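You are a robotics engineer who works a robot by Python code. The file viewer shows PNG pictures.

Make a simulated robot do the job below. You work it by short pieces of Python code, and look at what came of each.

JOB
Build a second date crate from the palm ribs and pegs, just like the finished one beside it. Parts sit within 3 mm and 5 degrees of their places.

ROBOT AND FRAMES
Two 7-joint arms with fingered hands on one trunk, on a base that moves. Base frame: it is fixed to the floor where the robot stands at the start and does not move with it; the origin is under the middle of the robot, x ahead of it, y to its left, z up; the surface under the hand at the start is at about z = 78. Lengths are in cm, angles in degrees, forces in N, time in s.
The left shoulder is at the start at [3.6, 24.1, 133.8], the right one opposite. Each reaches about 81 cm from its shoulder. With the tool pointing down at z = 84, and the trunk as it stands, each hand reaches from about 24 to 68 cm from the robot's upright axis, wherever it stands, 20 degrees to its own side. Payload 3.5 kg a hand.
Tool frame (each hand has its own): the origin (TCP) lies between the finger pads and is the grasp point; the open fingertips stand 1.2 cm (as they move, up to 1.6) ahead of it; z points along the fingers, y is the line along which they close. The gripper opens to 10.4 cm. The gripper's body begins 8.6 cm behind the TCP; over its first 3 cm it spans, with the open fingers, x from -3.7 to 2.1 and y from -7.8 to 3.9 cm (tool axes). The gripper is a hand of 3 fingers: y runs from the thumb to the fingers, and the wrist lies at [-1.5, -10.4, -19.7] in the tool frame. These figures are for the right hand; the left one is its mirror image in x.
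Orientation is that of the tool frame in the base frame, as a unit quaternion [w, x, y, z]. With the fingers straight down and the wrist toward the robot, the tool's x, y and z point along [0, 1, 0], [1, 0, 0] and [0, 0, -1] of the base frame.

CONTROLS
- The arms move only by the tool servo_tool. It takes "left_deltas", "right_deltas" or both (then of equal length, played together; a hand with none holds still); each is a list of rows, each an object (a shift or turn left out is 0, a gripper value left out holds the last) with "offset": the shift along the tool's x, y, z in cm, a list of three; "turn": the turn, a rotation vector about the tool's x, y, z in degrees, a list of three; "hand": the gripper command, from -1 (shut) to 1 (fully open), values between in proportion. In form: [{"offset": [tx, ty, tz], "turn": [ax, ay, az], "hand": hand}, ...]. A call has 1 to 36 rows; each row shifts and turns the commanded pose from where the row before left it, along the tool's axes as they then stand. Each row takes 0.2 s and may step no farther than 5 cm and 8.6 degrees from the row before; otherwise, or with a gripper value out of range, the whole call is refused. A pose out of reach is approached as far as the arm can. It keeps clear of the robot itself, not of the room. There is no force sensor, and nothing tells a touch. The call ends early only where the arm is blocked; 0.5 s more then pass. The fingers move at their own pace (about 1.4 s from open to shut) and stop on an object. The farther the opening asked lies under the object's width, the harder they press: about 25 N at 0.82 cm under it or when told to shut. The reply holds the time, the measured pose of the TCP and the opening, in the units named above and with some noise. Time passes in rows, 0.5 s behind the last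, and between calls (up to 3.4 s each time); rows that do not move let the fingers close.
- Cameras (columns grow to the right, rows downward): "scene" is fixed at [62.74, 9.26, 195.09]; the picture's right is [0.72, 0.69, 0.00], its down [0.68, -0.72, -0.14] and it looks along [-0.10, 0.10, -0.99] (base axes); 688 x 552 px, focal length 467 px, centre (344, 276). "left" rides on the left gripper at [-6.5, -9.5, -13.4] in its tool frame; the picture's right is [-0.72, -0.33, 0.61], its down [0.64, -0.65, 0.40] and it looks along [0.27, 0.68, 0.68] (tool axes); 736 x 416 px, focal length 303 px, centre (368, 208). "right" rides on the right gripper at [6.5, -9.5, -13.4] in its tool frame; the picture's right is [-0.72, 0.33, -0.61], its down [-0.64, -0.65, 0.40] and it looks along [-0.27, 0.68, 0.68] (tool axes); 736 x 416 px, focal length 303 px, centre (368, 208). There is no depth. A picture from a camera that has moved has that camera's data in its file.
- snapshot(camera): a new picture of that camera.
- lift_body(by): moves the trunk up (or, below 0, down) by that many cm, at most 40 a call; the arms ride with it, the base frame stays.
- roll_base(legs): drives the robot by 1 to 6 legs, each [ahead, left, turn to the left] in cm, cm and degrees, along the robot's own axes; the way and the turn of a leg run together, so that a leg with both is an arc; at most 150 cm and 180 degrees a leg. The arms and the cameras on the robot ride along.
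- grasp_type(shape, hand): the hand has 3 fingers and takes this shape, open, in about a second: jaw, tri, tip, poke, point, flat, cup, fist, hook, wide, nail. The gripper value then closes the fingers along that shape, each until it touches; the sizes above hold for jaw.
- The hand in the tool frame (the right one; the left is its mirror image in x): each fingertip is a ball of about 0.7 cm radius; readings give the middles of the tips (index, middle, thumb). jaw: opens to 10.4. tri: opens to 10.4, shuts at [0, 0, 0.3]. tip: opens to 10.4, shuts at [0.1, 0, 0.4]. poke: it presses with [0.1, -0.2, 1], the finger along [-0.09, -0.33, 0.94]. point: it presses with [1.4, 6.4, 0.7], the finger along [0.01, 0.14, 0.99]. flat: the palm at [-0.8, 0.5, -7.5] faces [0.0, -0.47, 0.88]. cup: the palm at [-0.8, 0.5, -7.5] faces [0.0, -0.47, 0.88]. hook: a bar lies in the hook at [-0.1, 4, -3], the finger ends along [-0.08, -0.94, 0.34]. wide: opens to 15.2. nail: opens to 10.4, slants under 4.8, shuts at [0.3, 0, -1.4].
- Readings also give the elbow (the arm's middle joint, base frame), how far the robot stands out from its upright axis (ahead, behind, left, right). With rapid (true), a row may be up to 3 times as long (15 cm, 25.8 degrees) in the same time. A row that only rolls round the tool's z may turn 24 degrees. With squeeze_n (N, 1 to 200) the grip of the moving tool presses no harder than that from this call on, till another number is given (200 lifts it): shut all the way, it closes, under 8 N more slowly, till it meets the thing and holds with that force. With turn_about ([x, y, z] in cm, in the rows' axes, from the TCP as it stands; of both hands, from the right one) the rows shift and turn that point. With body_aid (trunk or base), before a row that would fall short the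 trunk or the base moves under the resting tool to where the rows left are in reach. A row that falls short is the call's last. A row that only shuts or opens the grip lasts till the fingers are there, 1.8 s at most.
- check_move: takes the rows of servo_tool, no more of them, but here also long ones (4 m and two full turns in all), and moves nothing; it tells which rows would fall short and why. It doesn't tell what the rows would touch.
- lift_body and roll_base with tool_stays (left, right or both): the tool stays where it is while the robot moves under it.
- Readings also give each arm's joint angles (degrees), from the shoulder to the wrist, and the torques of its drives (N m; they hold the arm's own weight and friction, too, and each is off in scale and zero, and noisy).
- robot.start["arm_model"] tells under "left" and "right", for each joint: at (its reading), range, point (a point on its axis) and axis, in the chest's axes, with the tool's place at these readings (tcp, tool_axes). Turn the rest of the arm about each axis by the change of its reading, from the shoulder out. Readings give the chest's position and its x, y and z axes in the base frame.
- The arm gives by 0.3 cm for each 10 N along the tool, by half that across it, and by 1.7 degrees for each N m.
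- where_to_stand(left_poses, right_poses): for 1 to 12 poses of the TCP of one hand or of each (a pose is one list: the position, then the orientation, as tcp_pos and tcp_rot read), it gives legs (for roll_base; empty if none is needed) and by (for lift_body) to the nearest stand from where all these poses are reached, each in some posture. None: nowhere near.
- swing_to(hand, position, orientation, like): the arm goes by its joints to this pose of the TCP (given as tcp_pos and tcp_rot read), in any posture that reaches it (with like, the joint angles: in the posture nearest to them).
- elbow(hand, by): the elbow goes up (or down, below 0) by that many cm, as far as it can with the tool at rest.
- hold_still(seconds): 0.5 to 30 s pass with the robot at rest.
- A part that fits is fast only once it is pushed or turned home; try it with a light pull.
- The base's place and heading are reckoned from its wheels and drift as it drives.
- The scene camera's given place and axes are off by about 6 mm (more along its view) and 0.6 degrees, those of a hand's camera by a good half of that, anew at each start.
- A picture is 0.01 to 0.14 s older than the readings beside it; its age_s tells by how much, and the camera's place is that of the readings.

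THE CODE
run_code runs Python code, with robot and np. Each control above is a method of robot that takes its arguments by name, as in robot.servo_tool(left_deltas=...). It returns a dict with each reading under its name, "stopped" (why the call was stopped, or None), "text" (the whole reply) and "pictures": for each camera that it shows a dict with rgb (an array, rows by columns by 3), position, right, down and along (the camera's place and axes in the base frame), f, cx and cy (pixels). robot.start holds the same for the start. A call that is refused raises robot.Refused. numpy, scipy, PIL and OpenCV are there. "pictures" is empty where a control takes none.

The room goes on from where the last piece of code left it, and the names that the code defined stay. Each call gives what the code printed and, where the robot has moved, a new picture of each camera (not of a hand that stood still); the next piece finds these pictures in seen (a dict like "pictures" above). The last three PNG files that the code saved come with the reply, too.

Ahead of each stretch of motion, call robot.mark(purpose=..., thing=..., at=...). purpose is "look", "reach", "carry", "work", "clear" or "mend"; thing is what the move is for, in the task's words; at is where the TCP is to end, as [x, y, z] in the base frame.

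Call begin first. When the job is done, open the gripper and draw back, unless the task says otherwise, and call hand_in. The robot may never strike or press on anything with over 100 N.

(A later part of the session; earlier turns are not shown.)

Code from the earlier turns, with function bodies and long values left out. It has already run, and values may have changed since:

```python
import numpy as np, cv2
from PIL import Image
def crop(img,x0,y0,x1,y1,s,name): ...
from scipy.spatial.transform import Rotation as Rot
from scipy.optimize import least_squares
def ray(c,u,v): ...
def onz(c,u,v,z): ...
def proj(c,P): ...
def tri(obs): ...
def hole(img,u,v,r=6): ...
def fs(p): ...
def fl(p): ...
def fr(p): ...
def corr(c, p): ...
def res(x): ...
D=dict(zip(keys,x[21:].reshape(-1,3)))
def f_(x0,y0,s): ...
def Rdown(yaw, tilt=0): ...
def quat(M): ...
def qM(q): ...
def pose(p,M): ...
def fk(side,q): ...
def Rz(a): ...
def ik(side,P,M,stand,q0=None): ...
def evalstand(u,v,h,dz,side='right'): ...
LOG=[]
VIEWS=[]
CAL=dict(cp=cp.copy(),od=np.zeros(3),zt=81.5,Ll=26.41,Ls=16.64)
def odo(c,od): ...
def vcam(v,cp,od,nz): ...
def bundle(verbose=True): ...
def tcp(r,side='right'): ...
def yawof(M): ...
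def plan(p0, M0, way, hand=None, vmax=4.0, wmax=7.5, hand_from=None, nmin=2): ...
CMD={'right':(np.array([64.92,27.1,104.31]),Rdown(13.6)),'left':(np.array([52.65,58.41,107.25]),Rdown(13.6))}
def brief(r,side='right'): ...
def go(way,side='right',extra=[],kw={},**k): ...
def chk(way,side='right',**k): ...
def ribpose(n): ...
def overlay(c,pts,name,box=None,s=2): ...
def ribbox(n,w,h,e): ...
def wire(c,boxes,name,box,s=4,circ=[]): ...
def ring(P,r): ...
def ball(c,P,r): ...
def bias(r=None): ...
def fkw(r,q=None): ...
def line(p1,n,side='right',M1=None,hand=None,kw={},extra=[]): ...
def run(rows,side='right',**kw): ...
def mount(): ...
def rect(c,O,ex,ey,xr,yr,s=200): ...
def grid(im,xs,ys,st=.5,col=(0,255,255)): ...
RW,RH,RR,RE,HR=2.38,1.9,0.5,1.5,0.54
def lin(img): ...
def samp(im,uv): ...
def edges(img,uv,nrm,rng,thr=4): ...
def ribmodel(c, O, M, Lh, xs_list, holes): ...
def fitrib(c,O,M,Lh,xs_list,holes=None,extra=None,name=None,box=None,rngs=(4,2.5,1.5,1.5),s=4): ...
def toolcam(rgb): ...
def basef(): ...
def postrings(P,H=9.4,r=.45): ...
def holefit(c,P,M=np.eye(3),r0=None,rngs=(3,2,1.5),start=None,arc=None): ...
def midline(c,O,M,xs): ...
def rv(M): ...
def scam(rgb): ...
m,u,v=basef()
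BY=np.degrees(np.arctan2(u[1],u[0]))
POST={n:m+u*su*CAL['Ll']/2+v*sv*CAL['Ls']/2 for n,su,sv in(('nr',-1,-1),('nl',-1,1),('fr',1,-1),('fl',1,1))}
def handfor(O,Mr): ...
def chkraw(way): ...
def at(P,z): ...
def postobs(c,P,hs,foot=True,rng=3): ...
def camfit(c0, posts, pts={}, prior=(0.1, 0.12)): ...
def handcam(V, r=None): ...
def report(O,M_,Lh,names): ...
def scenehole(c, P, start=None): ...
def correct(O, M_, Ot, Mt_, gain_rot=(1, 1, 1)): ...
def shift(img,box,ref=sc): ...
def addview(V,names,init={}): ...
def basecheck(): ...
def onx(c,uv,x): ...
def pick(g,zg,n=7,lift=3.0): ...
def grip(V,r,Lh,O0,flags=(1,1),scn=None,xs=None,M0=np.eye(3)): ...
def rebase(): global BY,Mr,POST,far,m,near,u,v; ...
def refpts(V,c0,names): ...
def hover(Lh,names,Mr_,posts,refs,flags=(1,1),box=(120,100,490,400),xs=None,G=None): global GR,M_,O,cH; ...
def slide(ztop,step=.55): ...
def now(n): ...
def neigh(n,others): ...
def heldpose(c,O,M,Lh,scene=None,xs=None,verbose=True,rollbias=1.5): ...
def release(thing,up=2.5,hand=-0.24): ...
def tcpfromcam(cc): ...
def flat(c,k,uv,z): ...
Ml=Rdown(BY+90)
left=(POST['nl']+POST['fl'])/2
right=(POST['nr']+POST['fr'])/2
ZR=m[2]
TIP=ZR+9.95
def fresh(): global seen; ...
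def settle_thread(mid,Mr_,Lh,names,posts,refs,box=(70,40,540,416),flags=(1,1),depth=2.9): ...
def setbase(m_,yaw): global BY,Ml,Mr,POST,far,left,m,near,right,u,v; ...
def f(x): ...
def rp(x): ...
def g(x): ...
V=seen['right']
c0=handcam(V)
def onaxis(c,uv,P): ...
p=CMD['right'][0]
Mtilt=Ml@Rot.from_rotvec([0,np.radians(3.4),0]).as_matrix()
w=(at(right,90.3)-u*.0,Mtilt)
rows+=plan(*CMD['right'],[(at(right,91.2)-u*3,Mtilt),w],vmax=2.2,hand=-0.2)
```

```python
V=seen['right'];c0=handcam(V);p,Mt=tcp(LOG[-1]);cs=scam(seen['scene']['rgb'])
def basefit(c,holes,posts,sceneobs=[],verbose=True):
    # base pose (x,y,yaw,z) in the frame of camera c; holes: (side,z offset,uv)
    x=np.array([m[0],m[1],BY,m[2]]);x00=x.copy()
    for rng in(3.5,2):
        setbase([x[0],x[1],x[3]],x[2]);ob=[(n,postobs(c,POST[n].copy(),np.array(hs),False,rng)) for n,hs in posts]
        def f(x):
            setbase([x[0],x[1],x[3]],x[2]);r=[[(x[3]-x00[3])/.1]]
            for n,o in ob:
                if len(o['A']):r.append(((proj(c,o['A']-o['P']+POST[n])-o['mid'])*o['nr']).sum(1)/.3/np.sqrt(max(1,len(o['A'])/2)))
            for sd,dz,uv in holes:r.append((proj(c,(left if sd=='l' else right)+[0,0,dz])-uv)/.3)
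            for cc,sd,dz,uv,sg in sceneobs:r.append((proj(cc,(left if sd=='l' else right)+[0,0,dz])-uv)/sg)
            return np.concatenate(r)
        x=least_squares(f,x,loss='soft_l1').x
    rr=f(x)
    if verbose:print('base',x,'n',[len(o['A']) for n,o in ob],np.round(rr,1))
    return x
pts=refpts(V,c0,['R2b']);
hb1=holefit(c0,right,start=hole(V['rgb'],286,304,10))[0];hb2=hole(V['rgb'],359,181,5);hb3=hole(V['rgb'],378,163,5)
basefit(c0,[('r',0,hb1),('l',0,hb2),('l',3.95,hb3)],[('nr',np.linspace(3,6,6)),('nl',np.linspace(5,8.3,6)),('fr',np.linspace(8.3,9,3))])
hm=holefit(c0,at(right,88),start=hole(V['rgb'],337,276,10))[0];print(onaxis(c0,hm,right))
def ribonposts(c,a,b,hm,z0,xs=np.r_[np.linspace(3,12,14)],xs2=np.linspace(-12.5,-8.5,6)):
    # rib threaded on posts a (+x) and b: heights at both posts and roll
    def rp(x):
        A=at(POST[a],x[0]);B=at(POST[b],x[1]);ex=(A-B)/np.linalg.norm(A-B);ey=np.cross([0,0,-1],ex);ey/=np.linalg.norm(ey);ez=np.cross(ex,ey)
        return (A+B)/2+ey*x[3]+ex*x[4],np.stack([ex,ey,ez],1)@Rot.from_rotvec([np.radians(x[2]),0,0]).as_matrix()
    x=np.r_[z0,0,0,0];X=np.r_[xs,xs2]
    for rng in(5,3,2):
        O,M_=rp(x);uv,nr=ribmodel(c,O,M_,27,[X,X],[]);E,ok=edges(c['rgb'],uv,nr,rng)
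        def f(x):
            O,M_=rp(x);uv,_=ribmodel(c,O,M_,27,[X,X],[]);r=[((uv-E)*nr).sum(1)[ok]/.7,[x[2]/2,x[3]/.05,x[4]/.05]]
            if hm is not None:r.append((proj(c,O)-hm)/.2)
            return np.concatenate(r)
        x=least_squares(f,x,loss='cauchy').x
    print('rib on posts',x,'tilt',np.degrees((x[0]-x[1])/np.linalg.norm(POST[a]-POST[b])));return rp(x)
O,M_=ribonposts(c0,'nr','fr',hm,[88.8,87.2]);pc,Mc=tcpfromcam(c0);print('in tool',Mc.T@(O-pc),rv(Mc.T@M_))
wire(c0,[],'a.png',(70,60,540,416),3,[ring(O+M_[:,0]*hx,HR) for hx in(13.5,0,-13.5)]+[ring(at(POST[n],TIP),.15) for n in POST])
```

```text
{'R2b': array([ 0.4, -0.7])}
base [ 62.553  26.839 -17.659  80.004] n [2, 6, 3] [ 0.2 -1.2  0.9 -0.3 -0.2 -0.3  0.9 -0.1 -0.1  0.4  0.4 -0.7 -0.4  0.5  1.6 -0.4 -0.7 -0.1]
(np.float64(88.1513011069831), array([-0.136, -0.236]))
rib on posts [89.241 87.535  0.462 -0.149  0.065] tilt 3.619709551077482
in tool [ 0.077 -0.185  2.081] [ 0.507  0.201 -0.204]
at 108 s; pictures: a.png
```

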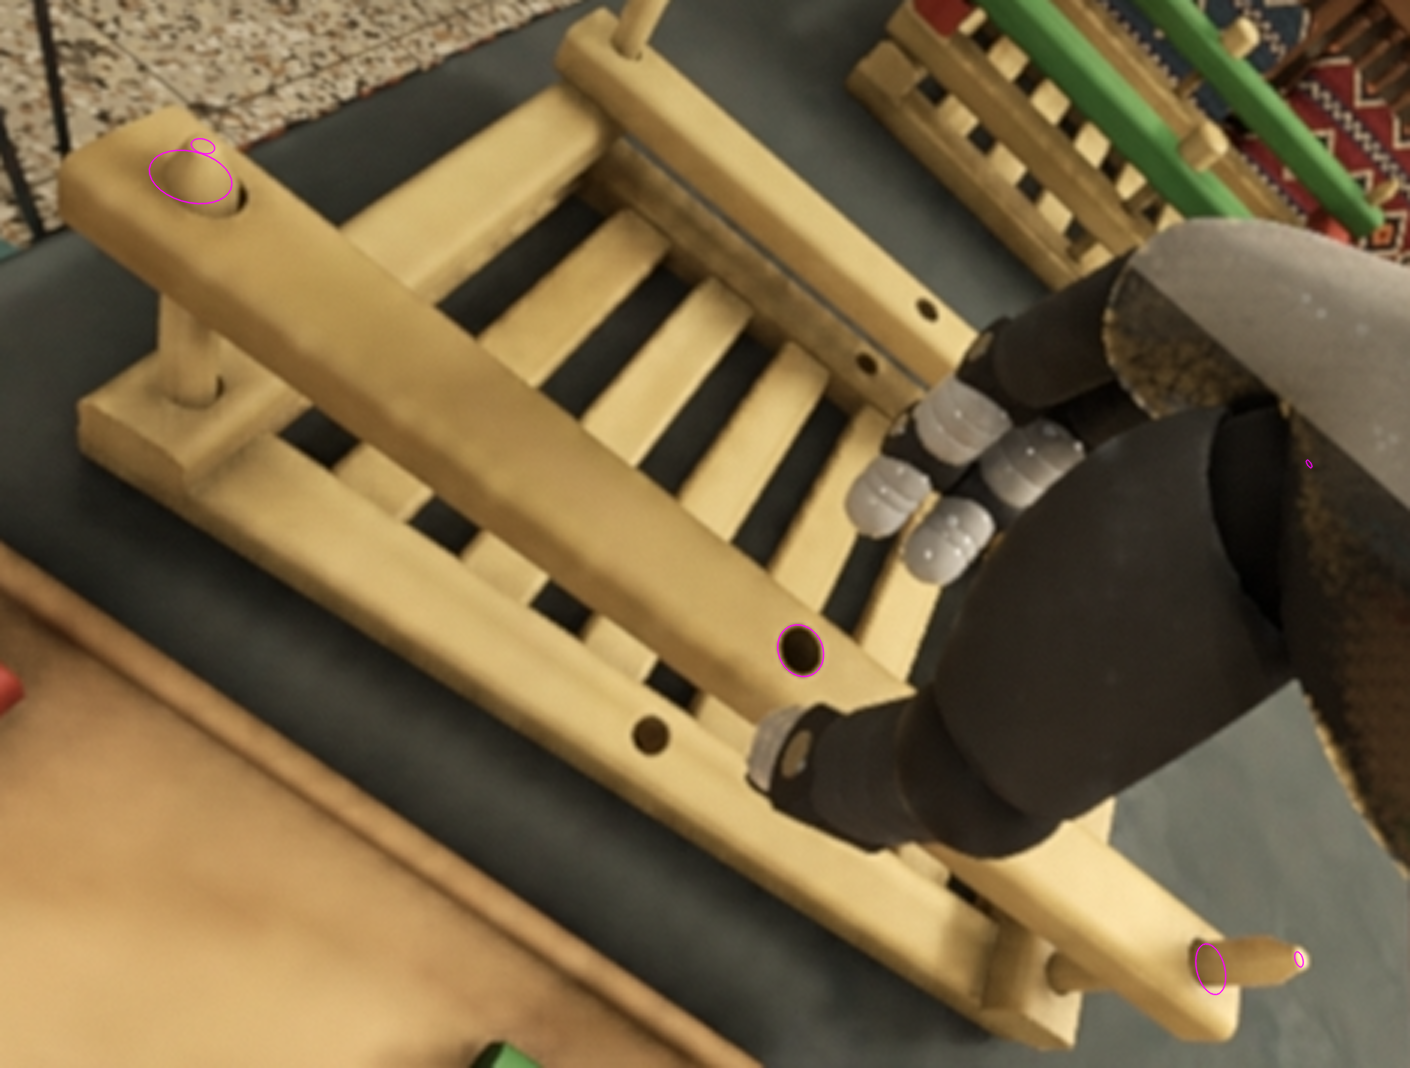

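```python
Mtilt=Ml@Rot.from_rotvec([0,np.radians(3.5),0]).as_matrix();O=at(right,88.15)
ph=O-Mtilt@np.array([0.05,0.0,-.55]);p1=CMD['right'][0]+(ph-pc)+np.array([.03,0,.07]);M1=Mtilt@Mc.T@CMD['right'][1];print(p1,rv(M1@CMD['right'][1].T))
r=run(line(p1,7,M1=M1));fresh();V=seen['right'];c0=handcam(V)
hb1=holefit(c0,right,start=hole(V['rgb'],*proj(c0,right),10))[0];hm=holefit(c0,at(right,88.15),start=hole(V['rgb'],*proj(c0,at(right,88.15)),9),rngs=(2,1.5))[0]
print(hb1-proj(c0,right),hm,hm-proj(c0,at(right,88.15)));pc,Mc=tcpfromcam(c0);print(Mc.T@(O-pc))
```

```text
[59.866 18.681 87.504] [-0.005  0.093  0.205]
7 rows
t 109.3 stopped None tcp [59.97 18.7  87.57] yaw 72.15 z-axis [-0.055  0.021 -0.998] | meas-cmd [0.104 0.019 0.066] [ 0.158 -0.151 -0.277]
  gap 4.21 tips [[0.56, 2.74, 0.38], [-1.15, 2.84, 0.4], [0.1, -2.94, 0.26]] q [5.0, 48.0, -23.1, 100.1, 72.9, -55.7, -44.9] tau [5.49, 6.31, 4.47, 3.76, 0.43, 0.39, 0.05] elbow [36.36, -6.42, 112.91] chest [20.22, 36.37, 133.89]
[0.523 0.341] [363.326 263.677] [0.198 1.093]
[ 0.04  -0.01  -0.506]
at 109 s; pictures: scene, right
```

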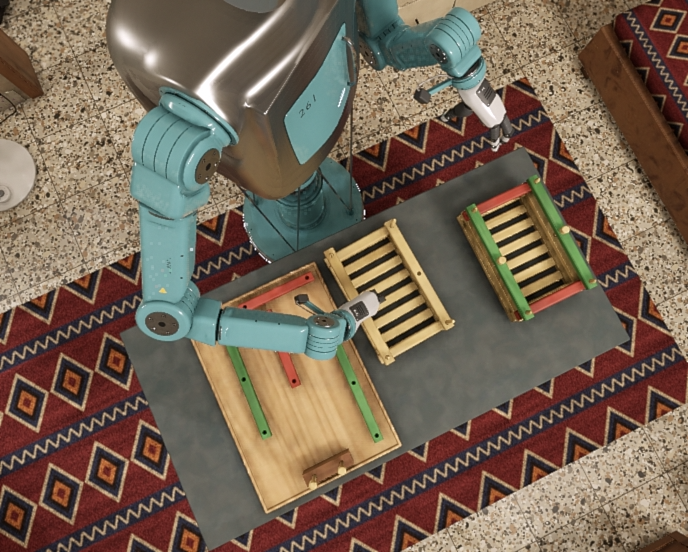

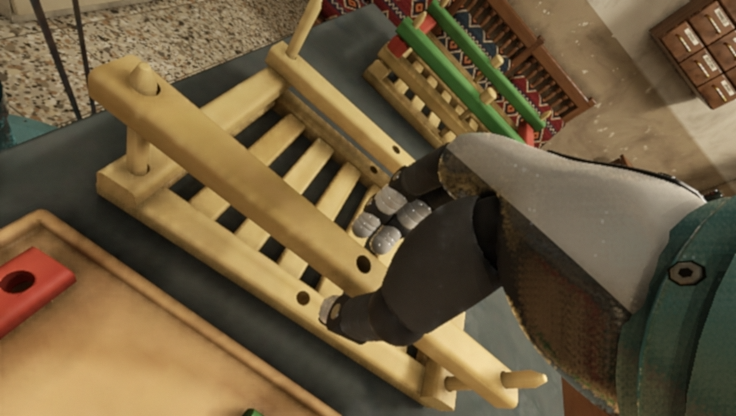

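```python
r=run([dict(hand=-1)]);Vref=robot.snapshot(camera='right')['pictures']['right']
piv=O+Mtilt[:,0]*13.5+Mtilt[:,2]*.95;Rr=Ml@Mtilt.T
p,M=CMD['right'];p1=Rr@(p-piv)+piv;print(p1-p)
r=run(line(p1,5,M1=Rr@M))
```

```text
1 rows
t 111.4 stopped None tcp [59.98 18.69 87.53] yaw 72.15 z-axis [-0.058  0.019 -0.998] | meas-cmd [0.114 0.009 0.026] [ 0.062 -0.02  -0.273]
  gap 2.05 tips [[0.63, 1.7, 0.31], [-1.05, 1.73, 0.28], [-0.01, -1.61, 0.19]] q [5.0, 47.9, -23.1, 100.0, 72.9, -55.6, -44.9] tau [6.17, 6.83, 4.47, 4.52, 0.44, 0.35, 0.1] elbow [36.36, -6.42, 112.91] chest [20.24, 36.38, 133.89]
[ 0.006 -0.002  0.822]
5 rows
t 112.8 stopped None tcp [59.92 18.75 88.16] yaw 72.28 z-axis [-0.004  0.001 -1.   ] | meas-cmd [ 0.048  0.071 -0.166] [ 0.075  0.227 -0.139]
  gap 2.0 tips [[0.57, 1.67, 0.42], [-1.12, 1.8, 0.28], [-0.01, -1.61, 0.19]] q [3.3, 49.1, -22.6, 103.8, 69.4, -54.0, -42.7] tau [7.15, 6.6, 5.14, 4.75, 0.46, 0.49, 0.15] elbow [35.82, -7.33, 113.57] chest [20.25, 36.38, 133.88]
at 113 s; pictures: scene, right
```

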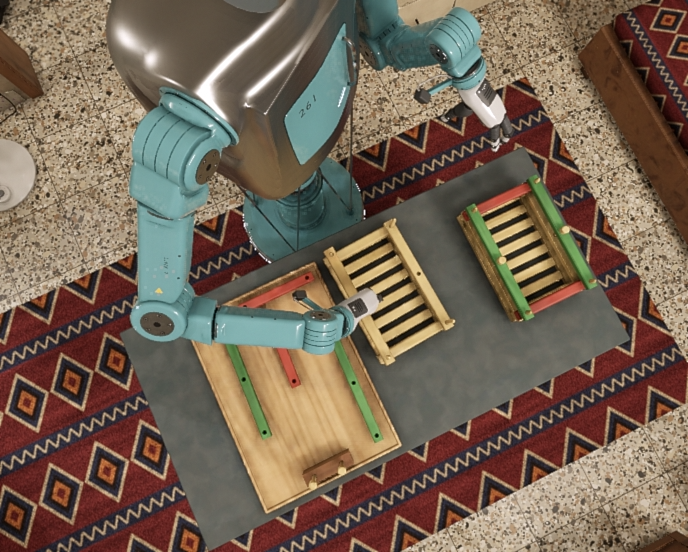

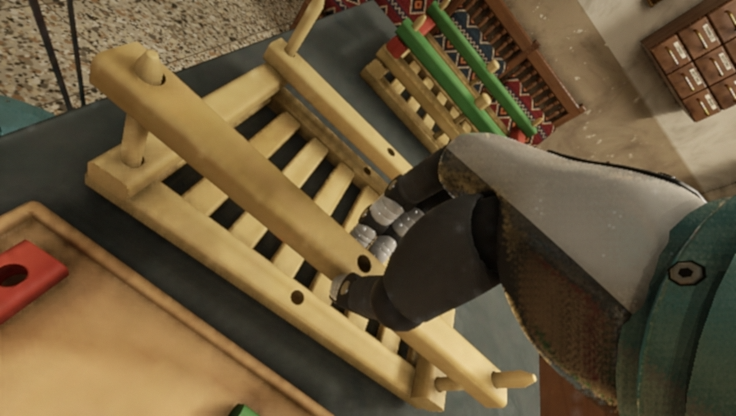

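```python
V=seen['right'];c0=handcam(V)
hb1=holefit(c0,right,start=hole(V['rgb'],297,297,10))[0];print('rail hole',onaxis(c0,hb1,right))
hm=holefit(c0,at(right,88.7),start=hole(V['rgb'],364,263,9),rngs=(2,1.5))[0];print('mid',hm,onaxis(c0,hm,right))
print('left rail',onaxis(c0,hole(V['rgb'],367,171,5),left),onaxis(c0,hole(V['rgb'],390,152,5),left))
print('tips',onaxis(c0,np.array([151,52]),POST['nr']),onaxis(c0,np.array([535,378]),POST['fr']))
wire(c0,[],'a.png',(70,20,550,416),3,[ring(at(POST[n],TIP),.15) for n in POST]+[ring(at(POST[n],82),.5) for n in POST]+[ring(right,.5)])
crop(V['rgb'],85,30,215,190,7,'b.png')
```

```text
rail hole (np.float64(80.08144868094232), array([-1.35 , -2.835]))
mid [363.843 263.228] (np.float64(88.66020684232507), array([-0.604, -1.269]))
left rail (np.float64(79.6194392964066), array([-0.368, -0.455])) (np.float64(83.79524050775159), array([-0.543, -0.67 ]))
tips (np.float64(90.57085581683359), array([-0.304, -0.049])) (np.float64(90.6649262864257), array([0.001, 0.042]))
at 113 s; pictures: a.png, b.png
```

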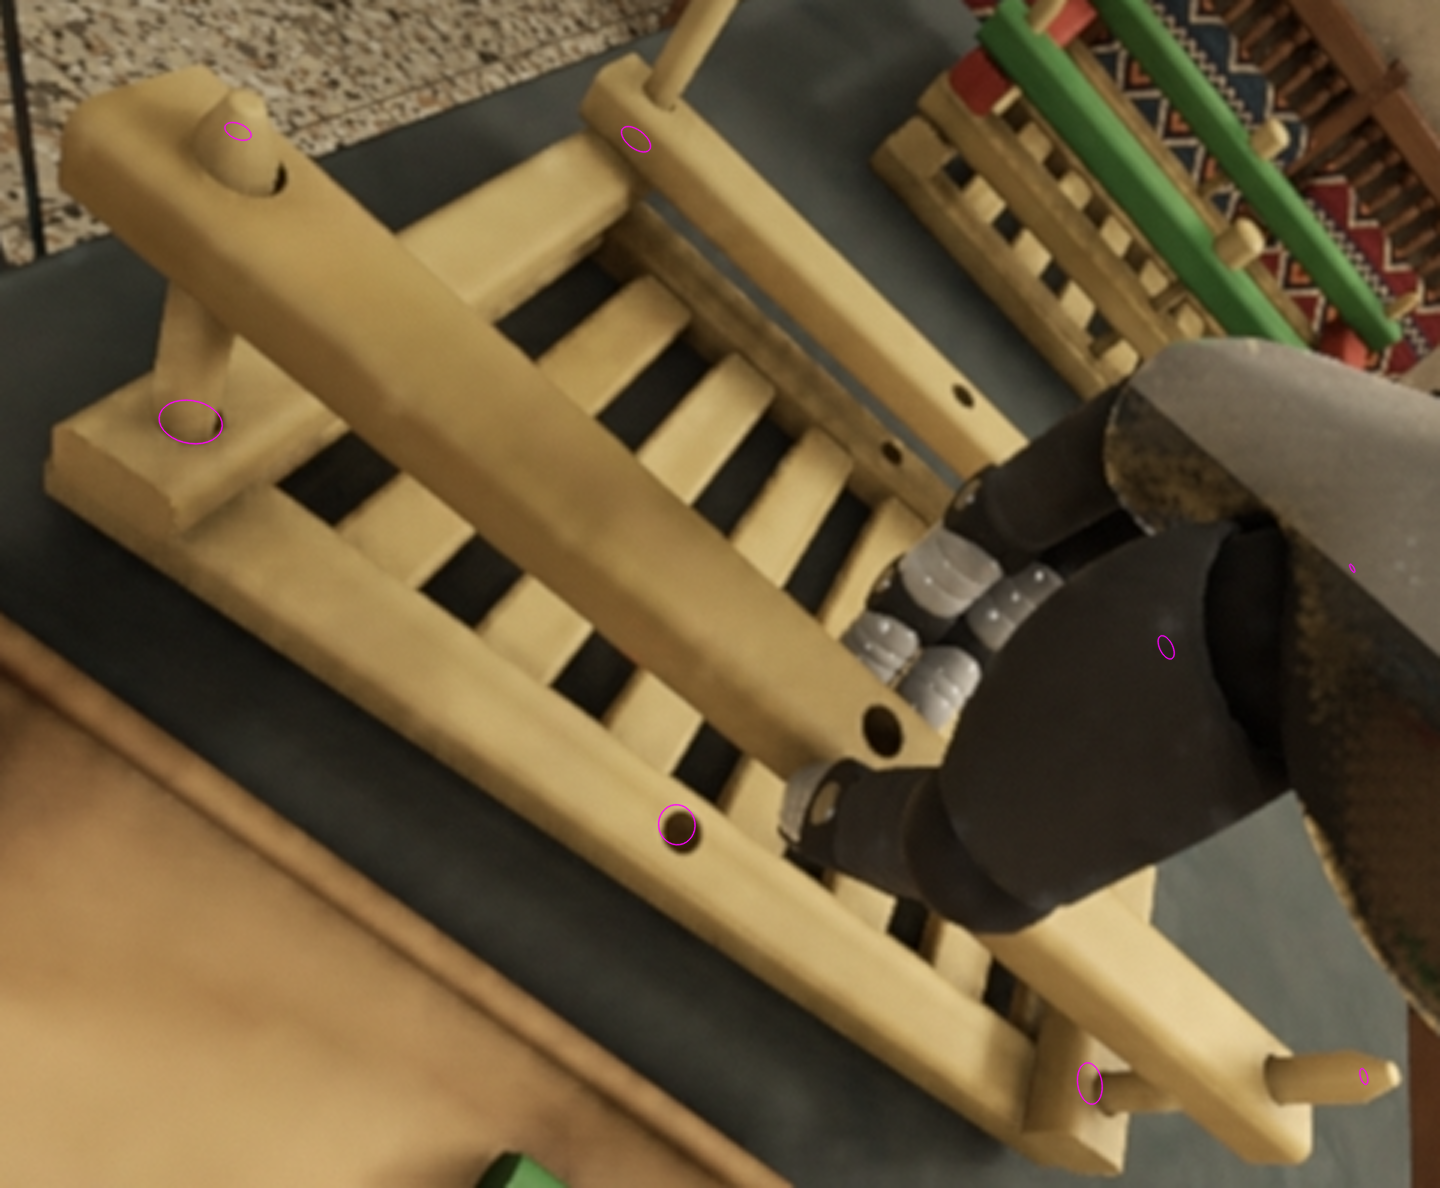

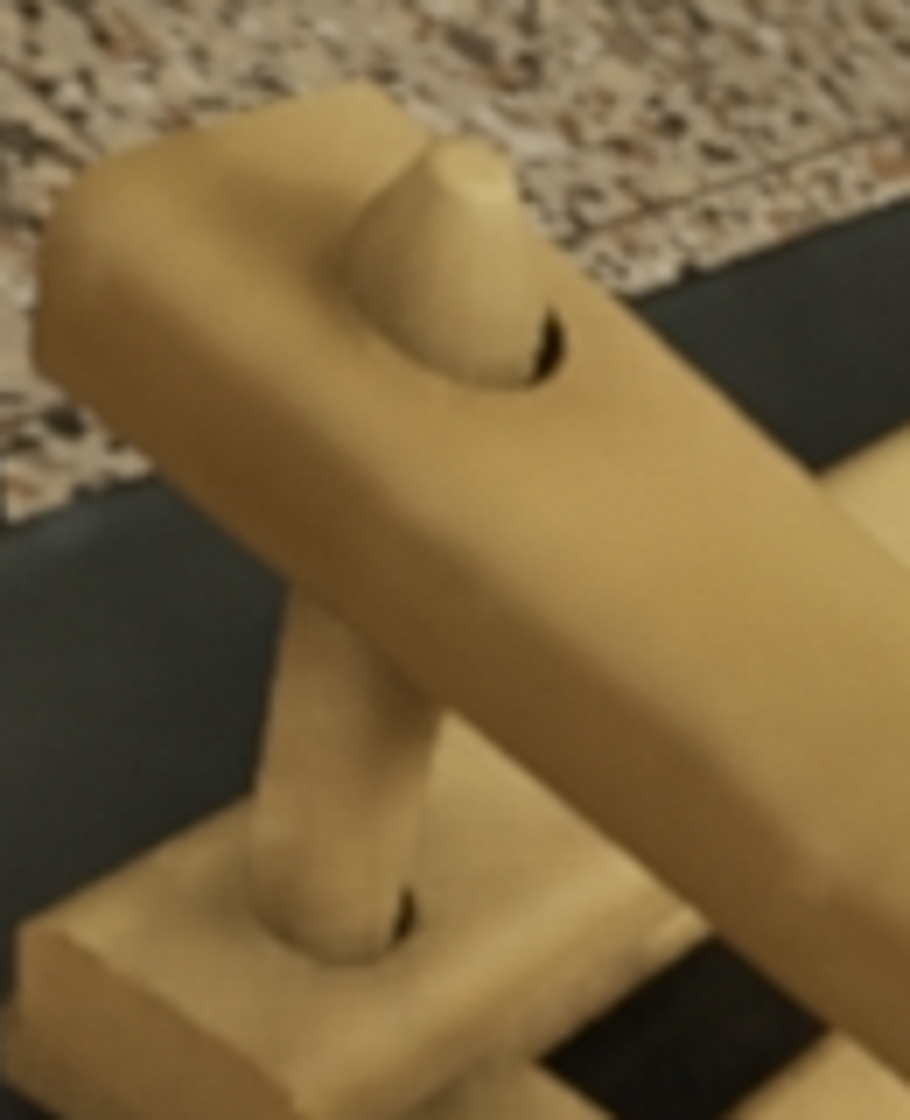

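```python
m0,u0,v0=basef();ims=[]
for c_ in(VIEWS[0]['cc'],VIEWS[3]['cc'],VIEWS[1]['cc']):
    im,xs,ys=rect(c_,at(m0,79.5),u0,v0,(-10,10),(-4,10),50);ims.append(grid(im,xs,ys,2))
Image.fromarray(np.vstack(ims)).save('a.png')
CMD['left']=(np.array([52.7,58.43,107.24]),Rdown(13.65))
PP=m-u*1.93+v*0.5;MP=Rdown(-24)
wl=[(np.array([56,45,103.]),Rdown(-3)),(at(PP,93)+[-1,2,0],Rdown(-21)),(at(PP,84),MP),(at(PP,79.3),MP)]
rl=plan(*CMD['left'],wl,vmax=3.2,hand=-.97,hand_from=1)
p,M=CMD['right'];pg=O-Mtilt@np.array([10.0,0,-.55])
rr=plan(p,M,[(pg,Mtilt)],vmax=2);rr+=[{}]*(len(rl)-len(rr))
print(robot.check_move(left_deltas=rl,right_deltas=rr)['text'])
```

```text
every row is in reach
left fingertips at the last pose, as now bent (base frame): [[65.9, 25.0, 79.0], [66.7, 26.5, 78.9], [55.5, 30.3, 79.1]]
right fingertips at the last pose, as now bent (base frame): [[69.4, 17.5, 86.7], [71.1, 17.1, 86.7], [69.0, 14.2, 86.9]]
at 113 s; pictures: scene
```

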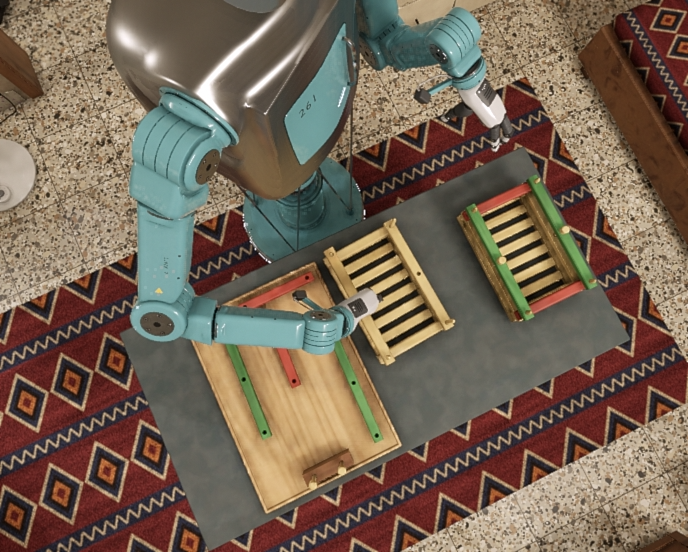

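View /workdir/runs/start0/a.png

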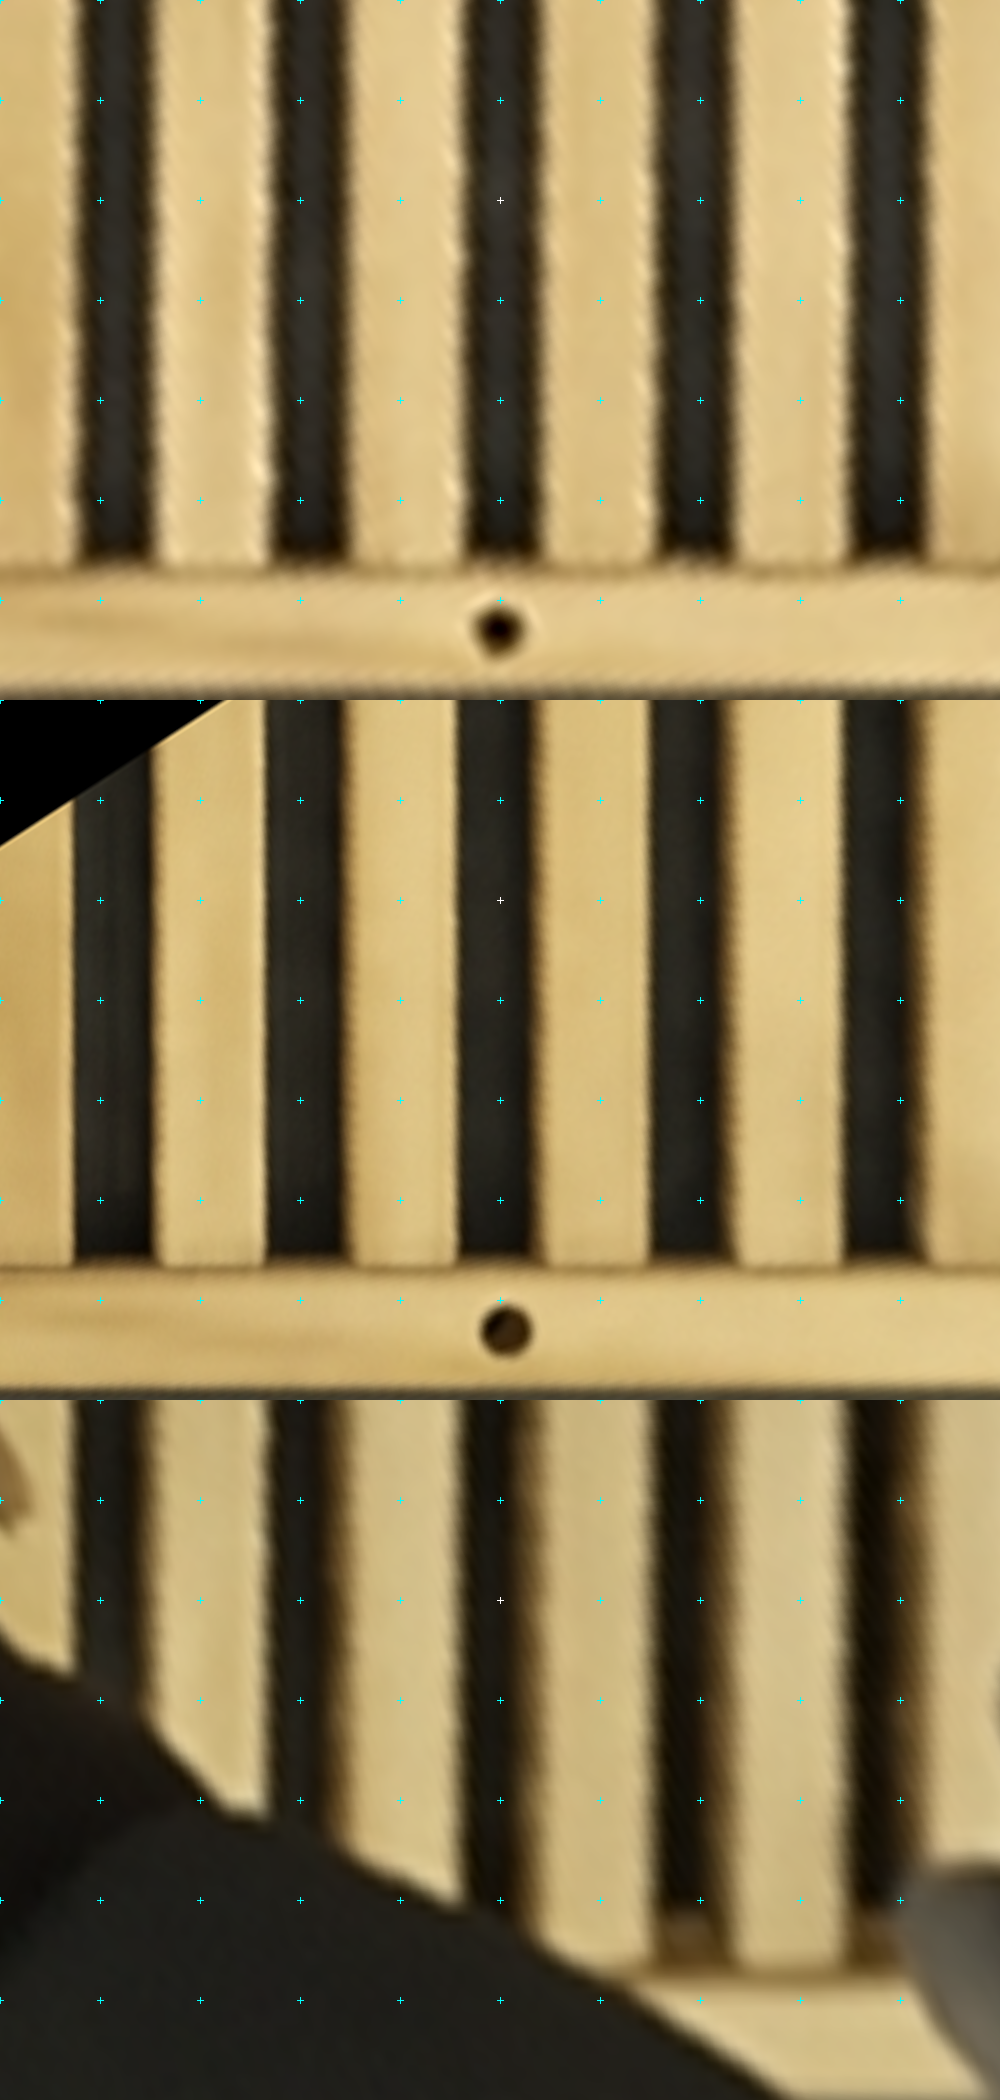

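```python
robot.mark(purpose="mend",thing="second plain long palm rib (hold the base down, free the low end)",at=[float(a) for a in pg])
p,M=CMD['right']
r=run(line(p-[0,0,.75],3)+[dict(hand=-0.2)])
b=np.array([.08,.03,.04])
wl=[(np.array([56,45,103.]),Rdown(-3)),(at(PP,93)+[-1,2,0],Rdown(-21)),(at(PP,84),MP)]
rl=plan(*CMD['left'],wl,vmax=2.8,hand=-.97,hand_from=1);CMD['left']=wl[-1]
rr=line(pg-b,10,M1=Mtilt);rr+=[{}]*(len(rl)-len(rr))
r=robot.servo_tool(left_deltas=rl,right_deltas=rr);LOG.append(r);print(len(rl));brief(r);brief(r,'left')
```

```text
4 rows
t 114.7 stopped None tcp [60.01 18.78 87.68] yaw 72.28 z-axis [-0.004  0.003 -1.   ] | meas-cmd [0.138 0.101 0.104] [ 0.188  0.21  -0.139]
  gap 4.12 tips [[0.57, 2.78, 0.36], [-1.14, 2.71, 0.41], [0.0, -2.9, 0.29]] q [3.2, 48.6, -22.9, 102.7, 69.4, -53.2, -43.8] tau [5.67, 6.66, 4.27, 3.96, 0.39, 0.34, 0.12] elbow [35.52, -7.06, 113.02] chest [20.23, 36.38, 133.89]
18
t 118.8 stopped None tcp [69.43 15.73 87.13] yaw 72.51 z-axis [-0.056  0.019 -0.998] | meas-cmd [0.057 0.038 0.179] [ 0.019 -0.14   0.165]
  gap 4.13 tips [[0.57, 2.78, 0.36], [-1.14, 2.71, 0.41], [0.0, -2.9, 0.29]] q [23.3, 41.3, -25.0, 73.1, 80.2, -63.7, -62.0] tau [9.16, 6.29, 4.06, 3.72, 0.55, 0.15, 0.1] elbow [42.64, -2.6, 112.7] chest [20.23, 36.39, 133.85]
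t 118.8 stopped None tcp [60.99 27.87 84.16] yaw -24.08 z-axis [-0.002 -0.001 -1.   ] | meas-cmd [ 0.125 -0.031  0.16 ] [-0.062  0.096 -0.082]
  gap 0.0 tips [[-0.57, -0.08, 0.26], [0.99, 0.37, 0.38], [0.37, 0.0, 0.11]] q [44.4, -12.1, -87.1, 57.8, 14.3, -49.3, 50.1] tau [7.69, -4.71, 4.23, 4.07, -0.58, 0.45, 0.12] elbow [37.46, 55.84, 112.26] chest [20.23, 36.39, 133.85]
at 119 s; pictures: scene, right, left
```

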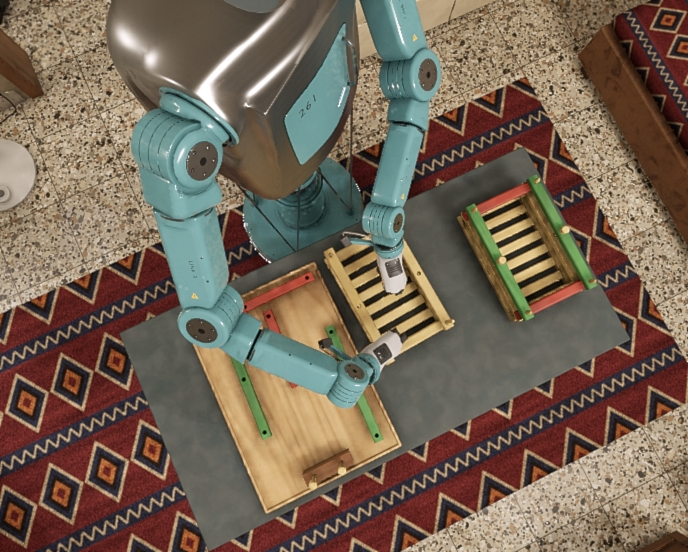

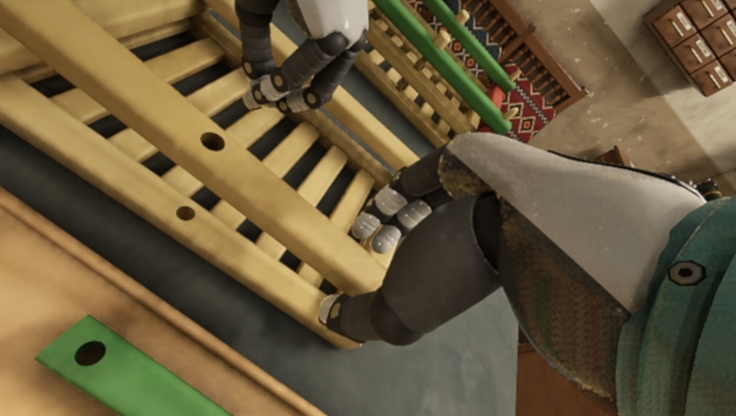

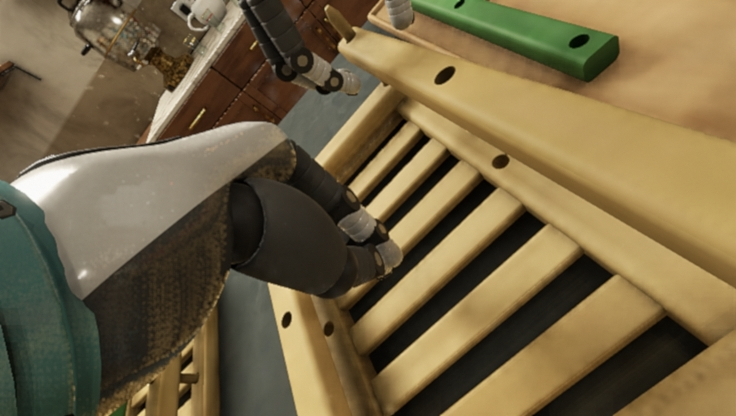

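```python
V=seen['right'];c0=handcam(V);cl=corr(seen['left'],CAL['cp'][1])
hb1=holefit(c0,right,start=hole(V['rgb'],185,213,14))[0];hm=holefit(c0,at(right,88.15),start=hole(V['rgb'],212,141,18))[0]
print('rail',(onz(c0,*hb1,ZR)-right)@np.c_[u,v],'mid',onaxis(c0,hm,right))
Lr=seen['left']['rgb']
for nm,uv,P,rr_ in(('rail r',(501,161),right,14),('rail l',(329,329),left,11),('rib l',(287,319),at(left,83.95),12),('rib r',(444,75),at(right,88.15),16)):
    h=holefit(cl,P,start=hole(Lr,*uv,rr_))[0];print(nm,(onz(cl,*h,P[2])-P)@np.c_[u,v])
    if nm=='rib r':print(tri([(c0,hm),(cl,h)]),right)
pl,Ml_=tcp(LOG[-1],'left');print([(pl+Ml_@np.array(t)-m)@np.c_[u,v] for t in LOG[-1]['left_fingertips']])
pc,Mc=tcpfromcam(c0);print(Mc.T@(O-pc))
```

```text
rail [ 0.008 -0.077] mid (np.float64(87.94706724345923), array([-1.046, -0.372]))
rail r [0.137 0.229]
rail l [0.118 0.277]
rib l [0.216 0.303]
rib r [0.006 0.33 ]
(array([60.124, 18.861, 87.959]), [array([ 3.2, -0.7]), array([ 3.2, -0.6])]) [59.974 18.739 80.004]
[array([-1.945, -0.049]), array([-1.324,  1.45 ]), array([-1.761,  0.876])]
[ 9.996  0.051 -0.462]
at 119 s; pictures: none, as the robot has not moved
```

```python
def both(rl,rr):
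    n=max(len(rl),len(rr));r=robot.servo_tool(left_deltas=rl+[{}]*(n-len(rl)),right_deltas=rr+[{}]*(n-len(rr)));LOG.append(r);print(n,'rows');brief(r);brief(r,'left')
    if r['stopped']:print(r['text'])
    return r
PP2=PP-u*.2-v*.3
rl=line(at(PP2,81.0),5,'left')+line(at(PP2,79.4),5,'left')
rr=line(CMD['right'][0]-[0,0,.33],3)
r=both(rl,rr)
```

```text
10 rows
t 124.3 stopped None tcp [69.46 15.6  86.69] yaw 72.4 z-axis [-0.054  0.016 -0.998] | meas-cmd [ 0.087 -0.092  0.069] [-0.115 -0.236  0.055]
  gap 4.13 tips [[0.57, 2.78, 0.36], [-1.14, 2.71, 0.41], [0.0, -2.9, 0.29]] q [23.5, 40.9, -25.1, 71.9, 80.3, -63.4, -63.0] tau [9.37, 6.43, 4.01, 3.79, 0.51, 0.13, 0.11] elbow [42.64, -2.35, 112.82] chest [20.0, 36.44, 133.82]
t 124.3 stopped None tcp [60.63 27.42 80.51] yaw -24.34 z-axis [ 0.001 -0.002 -1.   ] | meas-cmd [ 0.046 -0.255  1.11 ] [-0.096 -0.062 -0.337]
  gap 0.0 tips [[-0.6, -0.14, 0.28], [1.29, 0.25, 0.25], [0.33, 0.12, 0.18]] q [49.4, -17.9, -105.2, 44.6, 21.3, -38.0, 62.7] tau [3.04, -1.38, 0.37, -0.76, 0.37, -0.59, -0.03] elbow [38.54, 53.11, 114.23] chest [20.0, 36.44, 133.82]
at 124 s; pictures: scene, right, left
```

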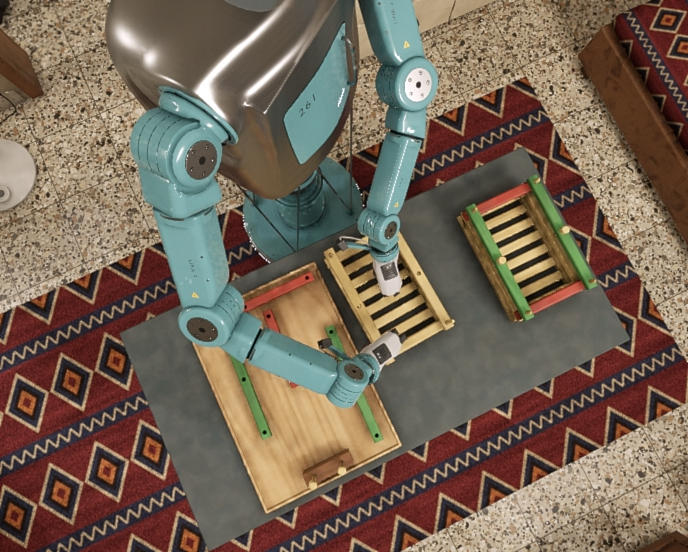

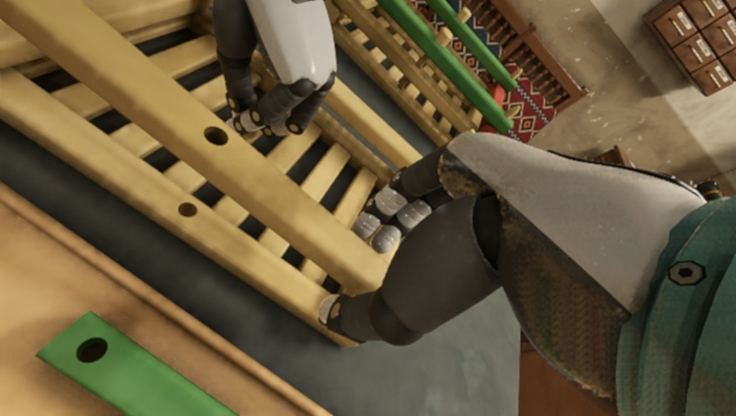

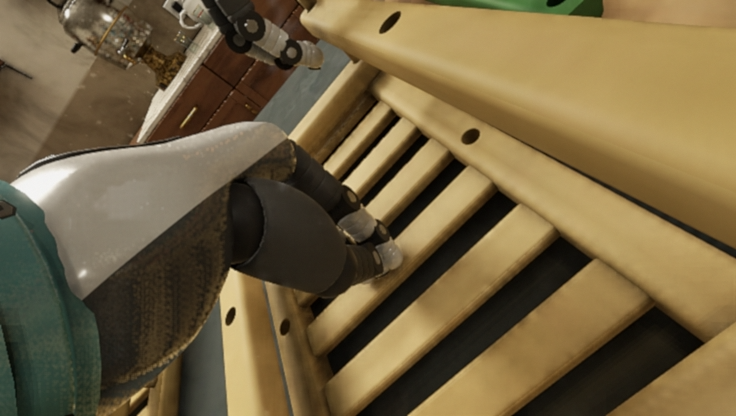

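```python
r=run([dict(hand=-1)])
def swing(deg,n):
    Rr=Rot.from_rotvec(Ml[:,1]*np.radians(-deg)).as_matrix();p,M=CMD['right'];return line(Rr@(p-piv)+piv,n,M1=Rr@M)
r=run(swing(1.8,5));brief(r,'left')
```

```text
1 rows
t 126.3 stopped None tcp [69.39 15.62 86.85] yaw 72.51 z-axis [-0.054  0.016 -0.998] | meas-cmd [ 0.017 -0.072  0.229] [-0.111 -0.236  0.168]
  gap 1.94 tips [[0.44, 1.74, 0.4], [-1.03, 1.71, 0.35], [-0.02, -1.55, 0.16]] q [23.6, 40.8, -25.1, 71.8, 80.3, -63.5, -63.2] tau [9.39, 7.8, 4.48, 3.45, 0.32, 0.24, 0.08] elbow [42.76, -2.15, 112.71] chest [19.99, 36.48, 133.83]
5 rows
t 127.8 stopped None tcp [69.41 15.67 87.  ] yaw 72.4 z-axis [-0.029  0.007 -1.   ] | meas-cmd [ 0.006 -0.012 -0.357] [-0.138  0.061  0.056]
  gap 1.84 tips [[0.44, 1.74, 0.4], [-1.19, 1.8, 0.38], [-0.02, -1.55, 0.16]] q [22.1, 41.7, -24.9, 74.7, 79.1, -62.0, -61.7] tau [15.3, 8.81, 8.35, 6.02, 1.44, 0.76, 0.12] elbow [41.95, -2.8, 112.48] chest [19.93, 36.46, 133.97]
t 127.8 stopped None tcp [60.7  27.24 80.57] yaw -24.4 z-axis [ 0.005 -0.008 -1.   ] | meas-cmd [ 0.116 -0.435  1.17 ] [-0.48  -0.312 -0.399]
  gap 0.0 tips [[-0.58, -0.2, 0.18], [1.05, 0.21, 0.24], [0.17, 0.35, -0.03]] q [49.4, -17.9, -105.1, 44.5, 21.4, -37.8, 62.6] tau [3.39, -0.49, -0.05, -0.78, 0.47, -1.07, -0.2] elbow [38.54, 53.11, 114.23] chest [19.93, 36.46, 133.97]
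at 128 s; pictures: scene, right
```

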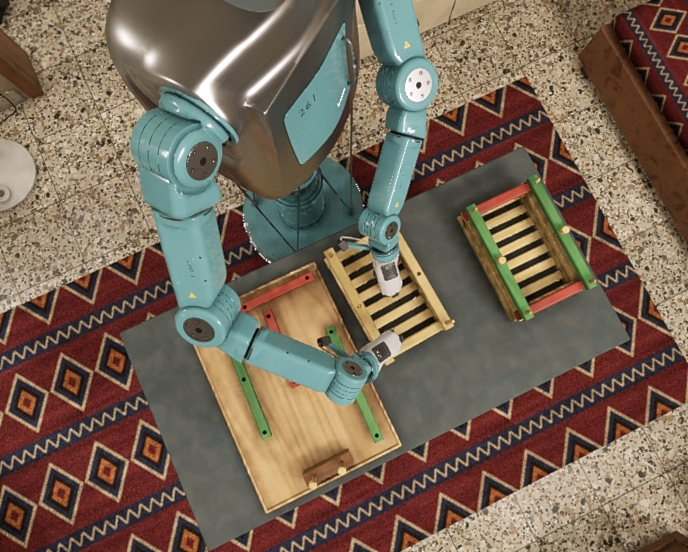

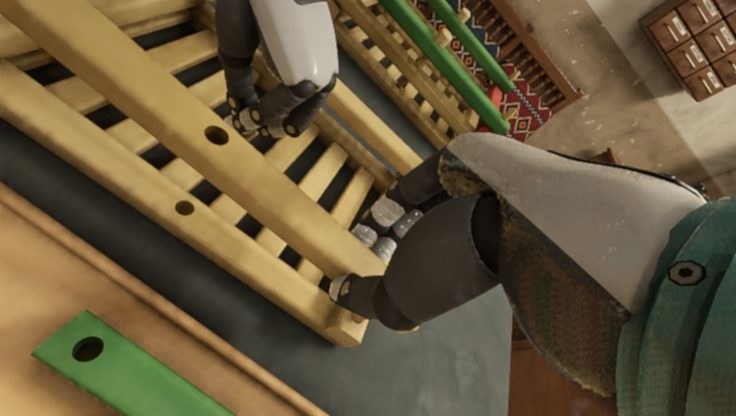

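```python
def state(V,r=None):
    c0=handcam(V,r)
    hb1=holefit(c0,right,start=hole(V['rgb'],*proj(c0,right),14))[0];hm=holefit(c0,at(right,88.15),start=hole(V['rgb'],*state.hm,18))[0];state.hm=hm
    zb=onaxis(c0,hb1,right);zm=onaxis(c0,hm,right);g=holefit(c0,D['G2a'],start=hole(V['rgb'],*proj(c0,D['G2a']),22))[0]
    print('rail z',zb,'mid z',zm,'diff',zm[0]-zb[0],'px',hb1,hm,'G2a',g-proj(c0,D['G2a']))
state.hm=(216,135);state(seen['right'])
Vl=robot.snapshot(camera='left')['pictures']['left'];Image.fromarray(np.vstack([seen['left']['rgb'],Vl['rgb']])).save('a.png')
for im in(seen['left']['rgb'],Vl['rgb']):print(hole(im,470,137,14),hole(im,390,22,16),hole(im,285,326,11))
```

```text
rail z (np.float64(79.87488381680626), array([0.232, 0.096])) mid z (np.float64(88.04618362478739), array([-1.514, -0.628])) diff 8.171299807981129 px [184.365 207.436] [216.509 134.886] G2a [ 6.603 -5.266]
[471.03  135.985] [389.899  21.11 ] [284.959 326.895]
[471.027 135.982] [389.899  21.107] [284.957 326.898]
at 128 s; pictures: a.png
```

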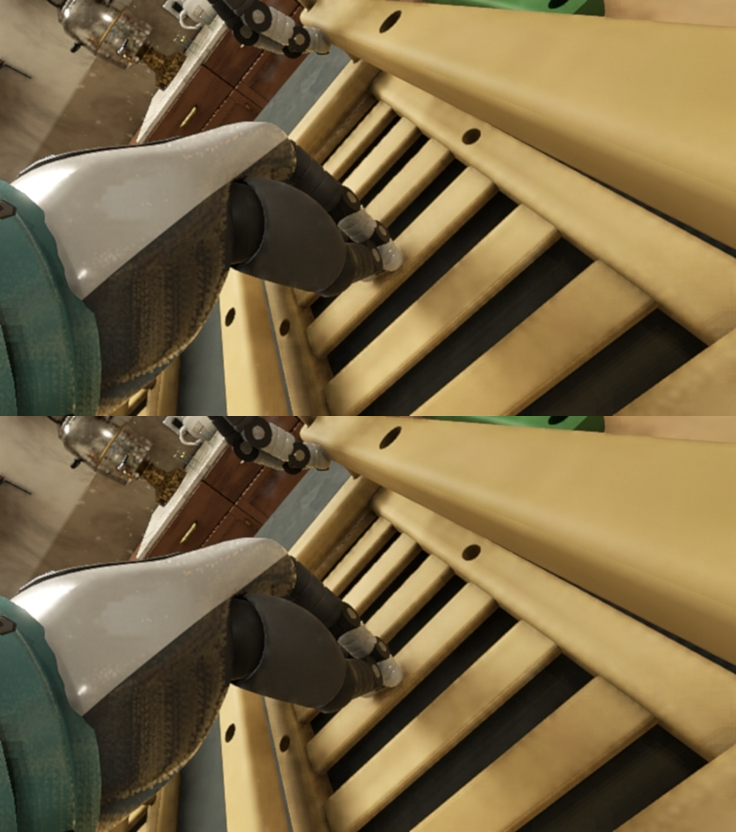

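```python
r=both(line(CMD['left'][0]-[0,0,.35],2,'left'),[{}]+swing(1.0,4))
fresh();state(seen['right'])
```

```text
5 rows
t 129.1 stopped None tcp [69.46 15.73 87.27] yaw 72.28 z-axis [-0.014  0.    -1.   ] | meas-cmd [ 0.048  0.051 -0.496] [-0.203  0.143 -0.058]
  gap 1.83 tips [[0.44, 1.74, 0.4], [-1.19, 1.68, 0.4], [-0.02, -1.55, 0.16]] q [21.5, 42.3, -24.7, 76.7, 78.3, -61.4, -60.4] tau [15.68, 9.93, 9.05, 6.95, 1.36, 1.11, 0.24] elbow [42.02, -3.27, 112.86] chest [19.92, 36.48, 133.97]
t 129.1 stopped None tcp [60.72 27.25 80.7 ] yaw -24.4 z-axis [ 0.004 -0.009 -1.   ] | meas-cmd [ 0.136 -0.425  1.65 ] [-0.543 -0.216 -0.399]
  gap 0.0 tips [[-0.58, -0.2, 0.18], [1.05, 0.21, 0.24], [0.17, 0.35, -0.03]] q [49.6, -17.8, -105.0, 44.9, 21.5, -38.0, 62.6] tau [2.08, -0.01, -0.93, -1.6, 0.81, -1.03, -0.24] elbow [38.53, 53.51, 114.23] chest [19.92, 36.48, 133.97]
rail z (np.float64(80.12351415476968), array([-0.939, -0.415])) mid z (np.float64(88.37394141412884), array([-1.46 , -0.646])) diff 8.250427259359157 px [183.173 208.116] [215.833 135.71 ] G2a [ 7.431 -5.462]
at 129 s; pictures: scene, right
```

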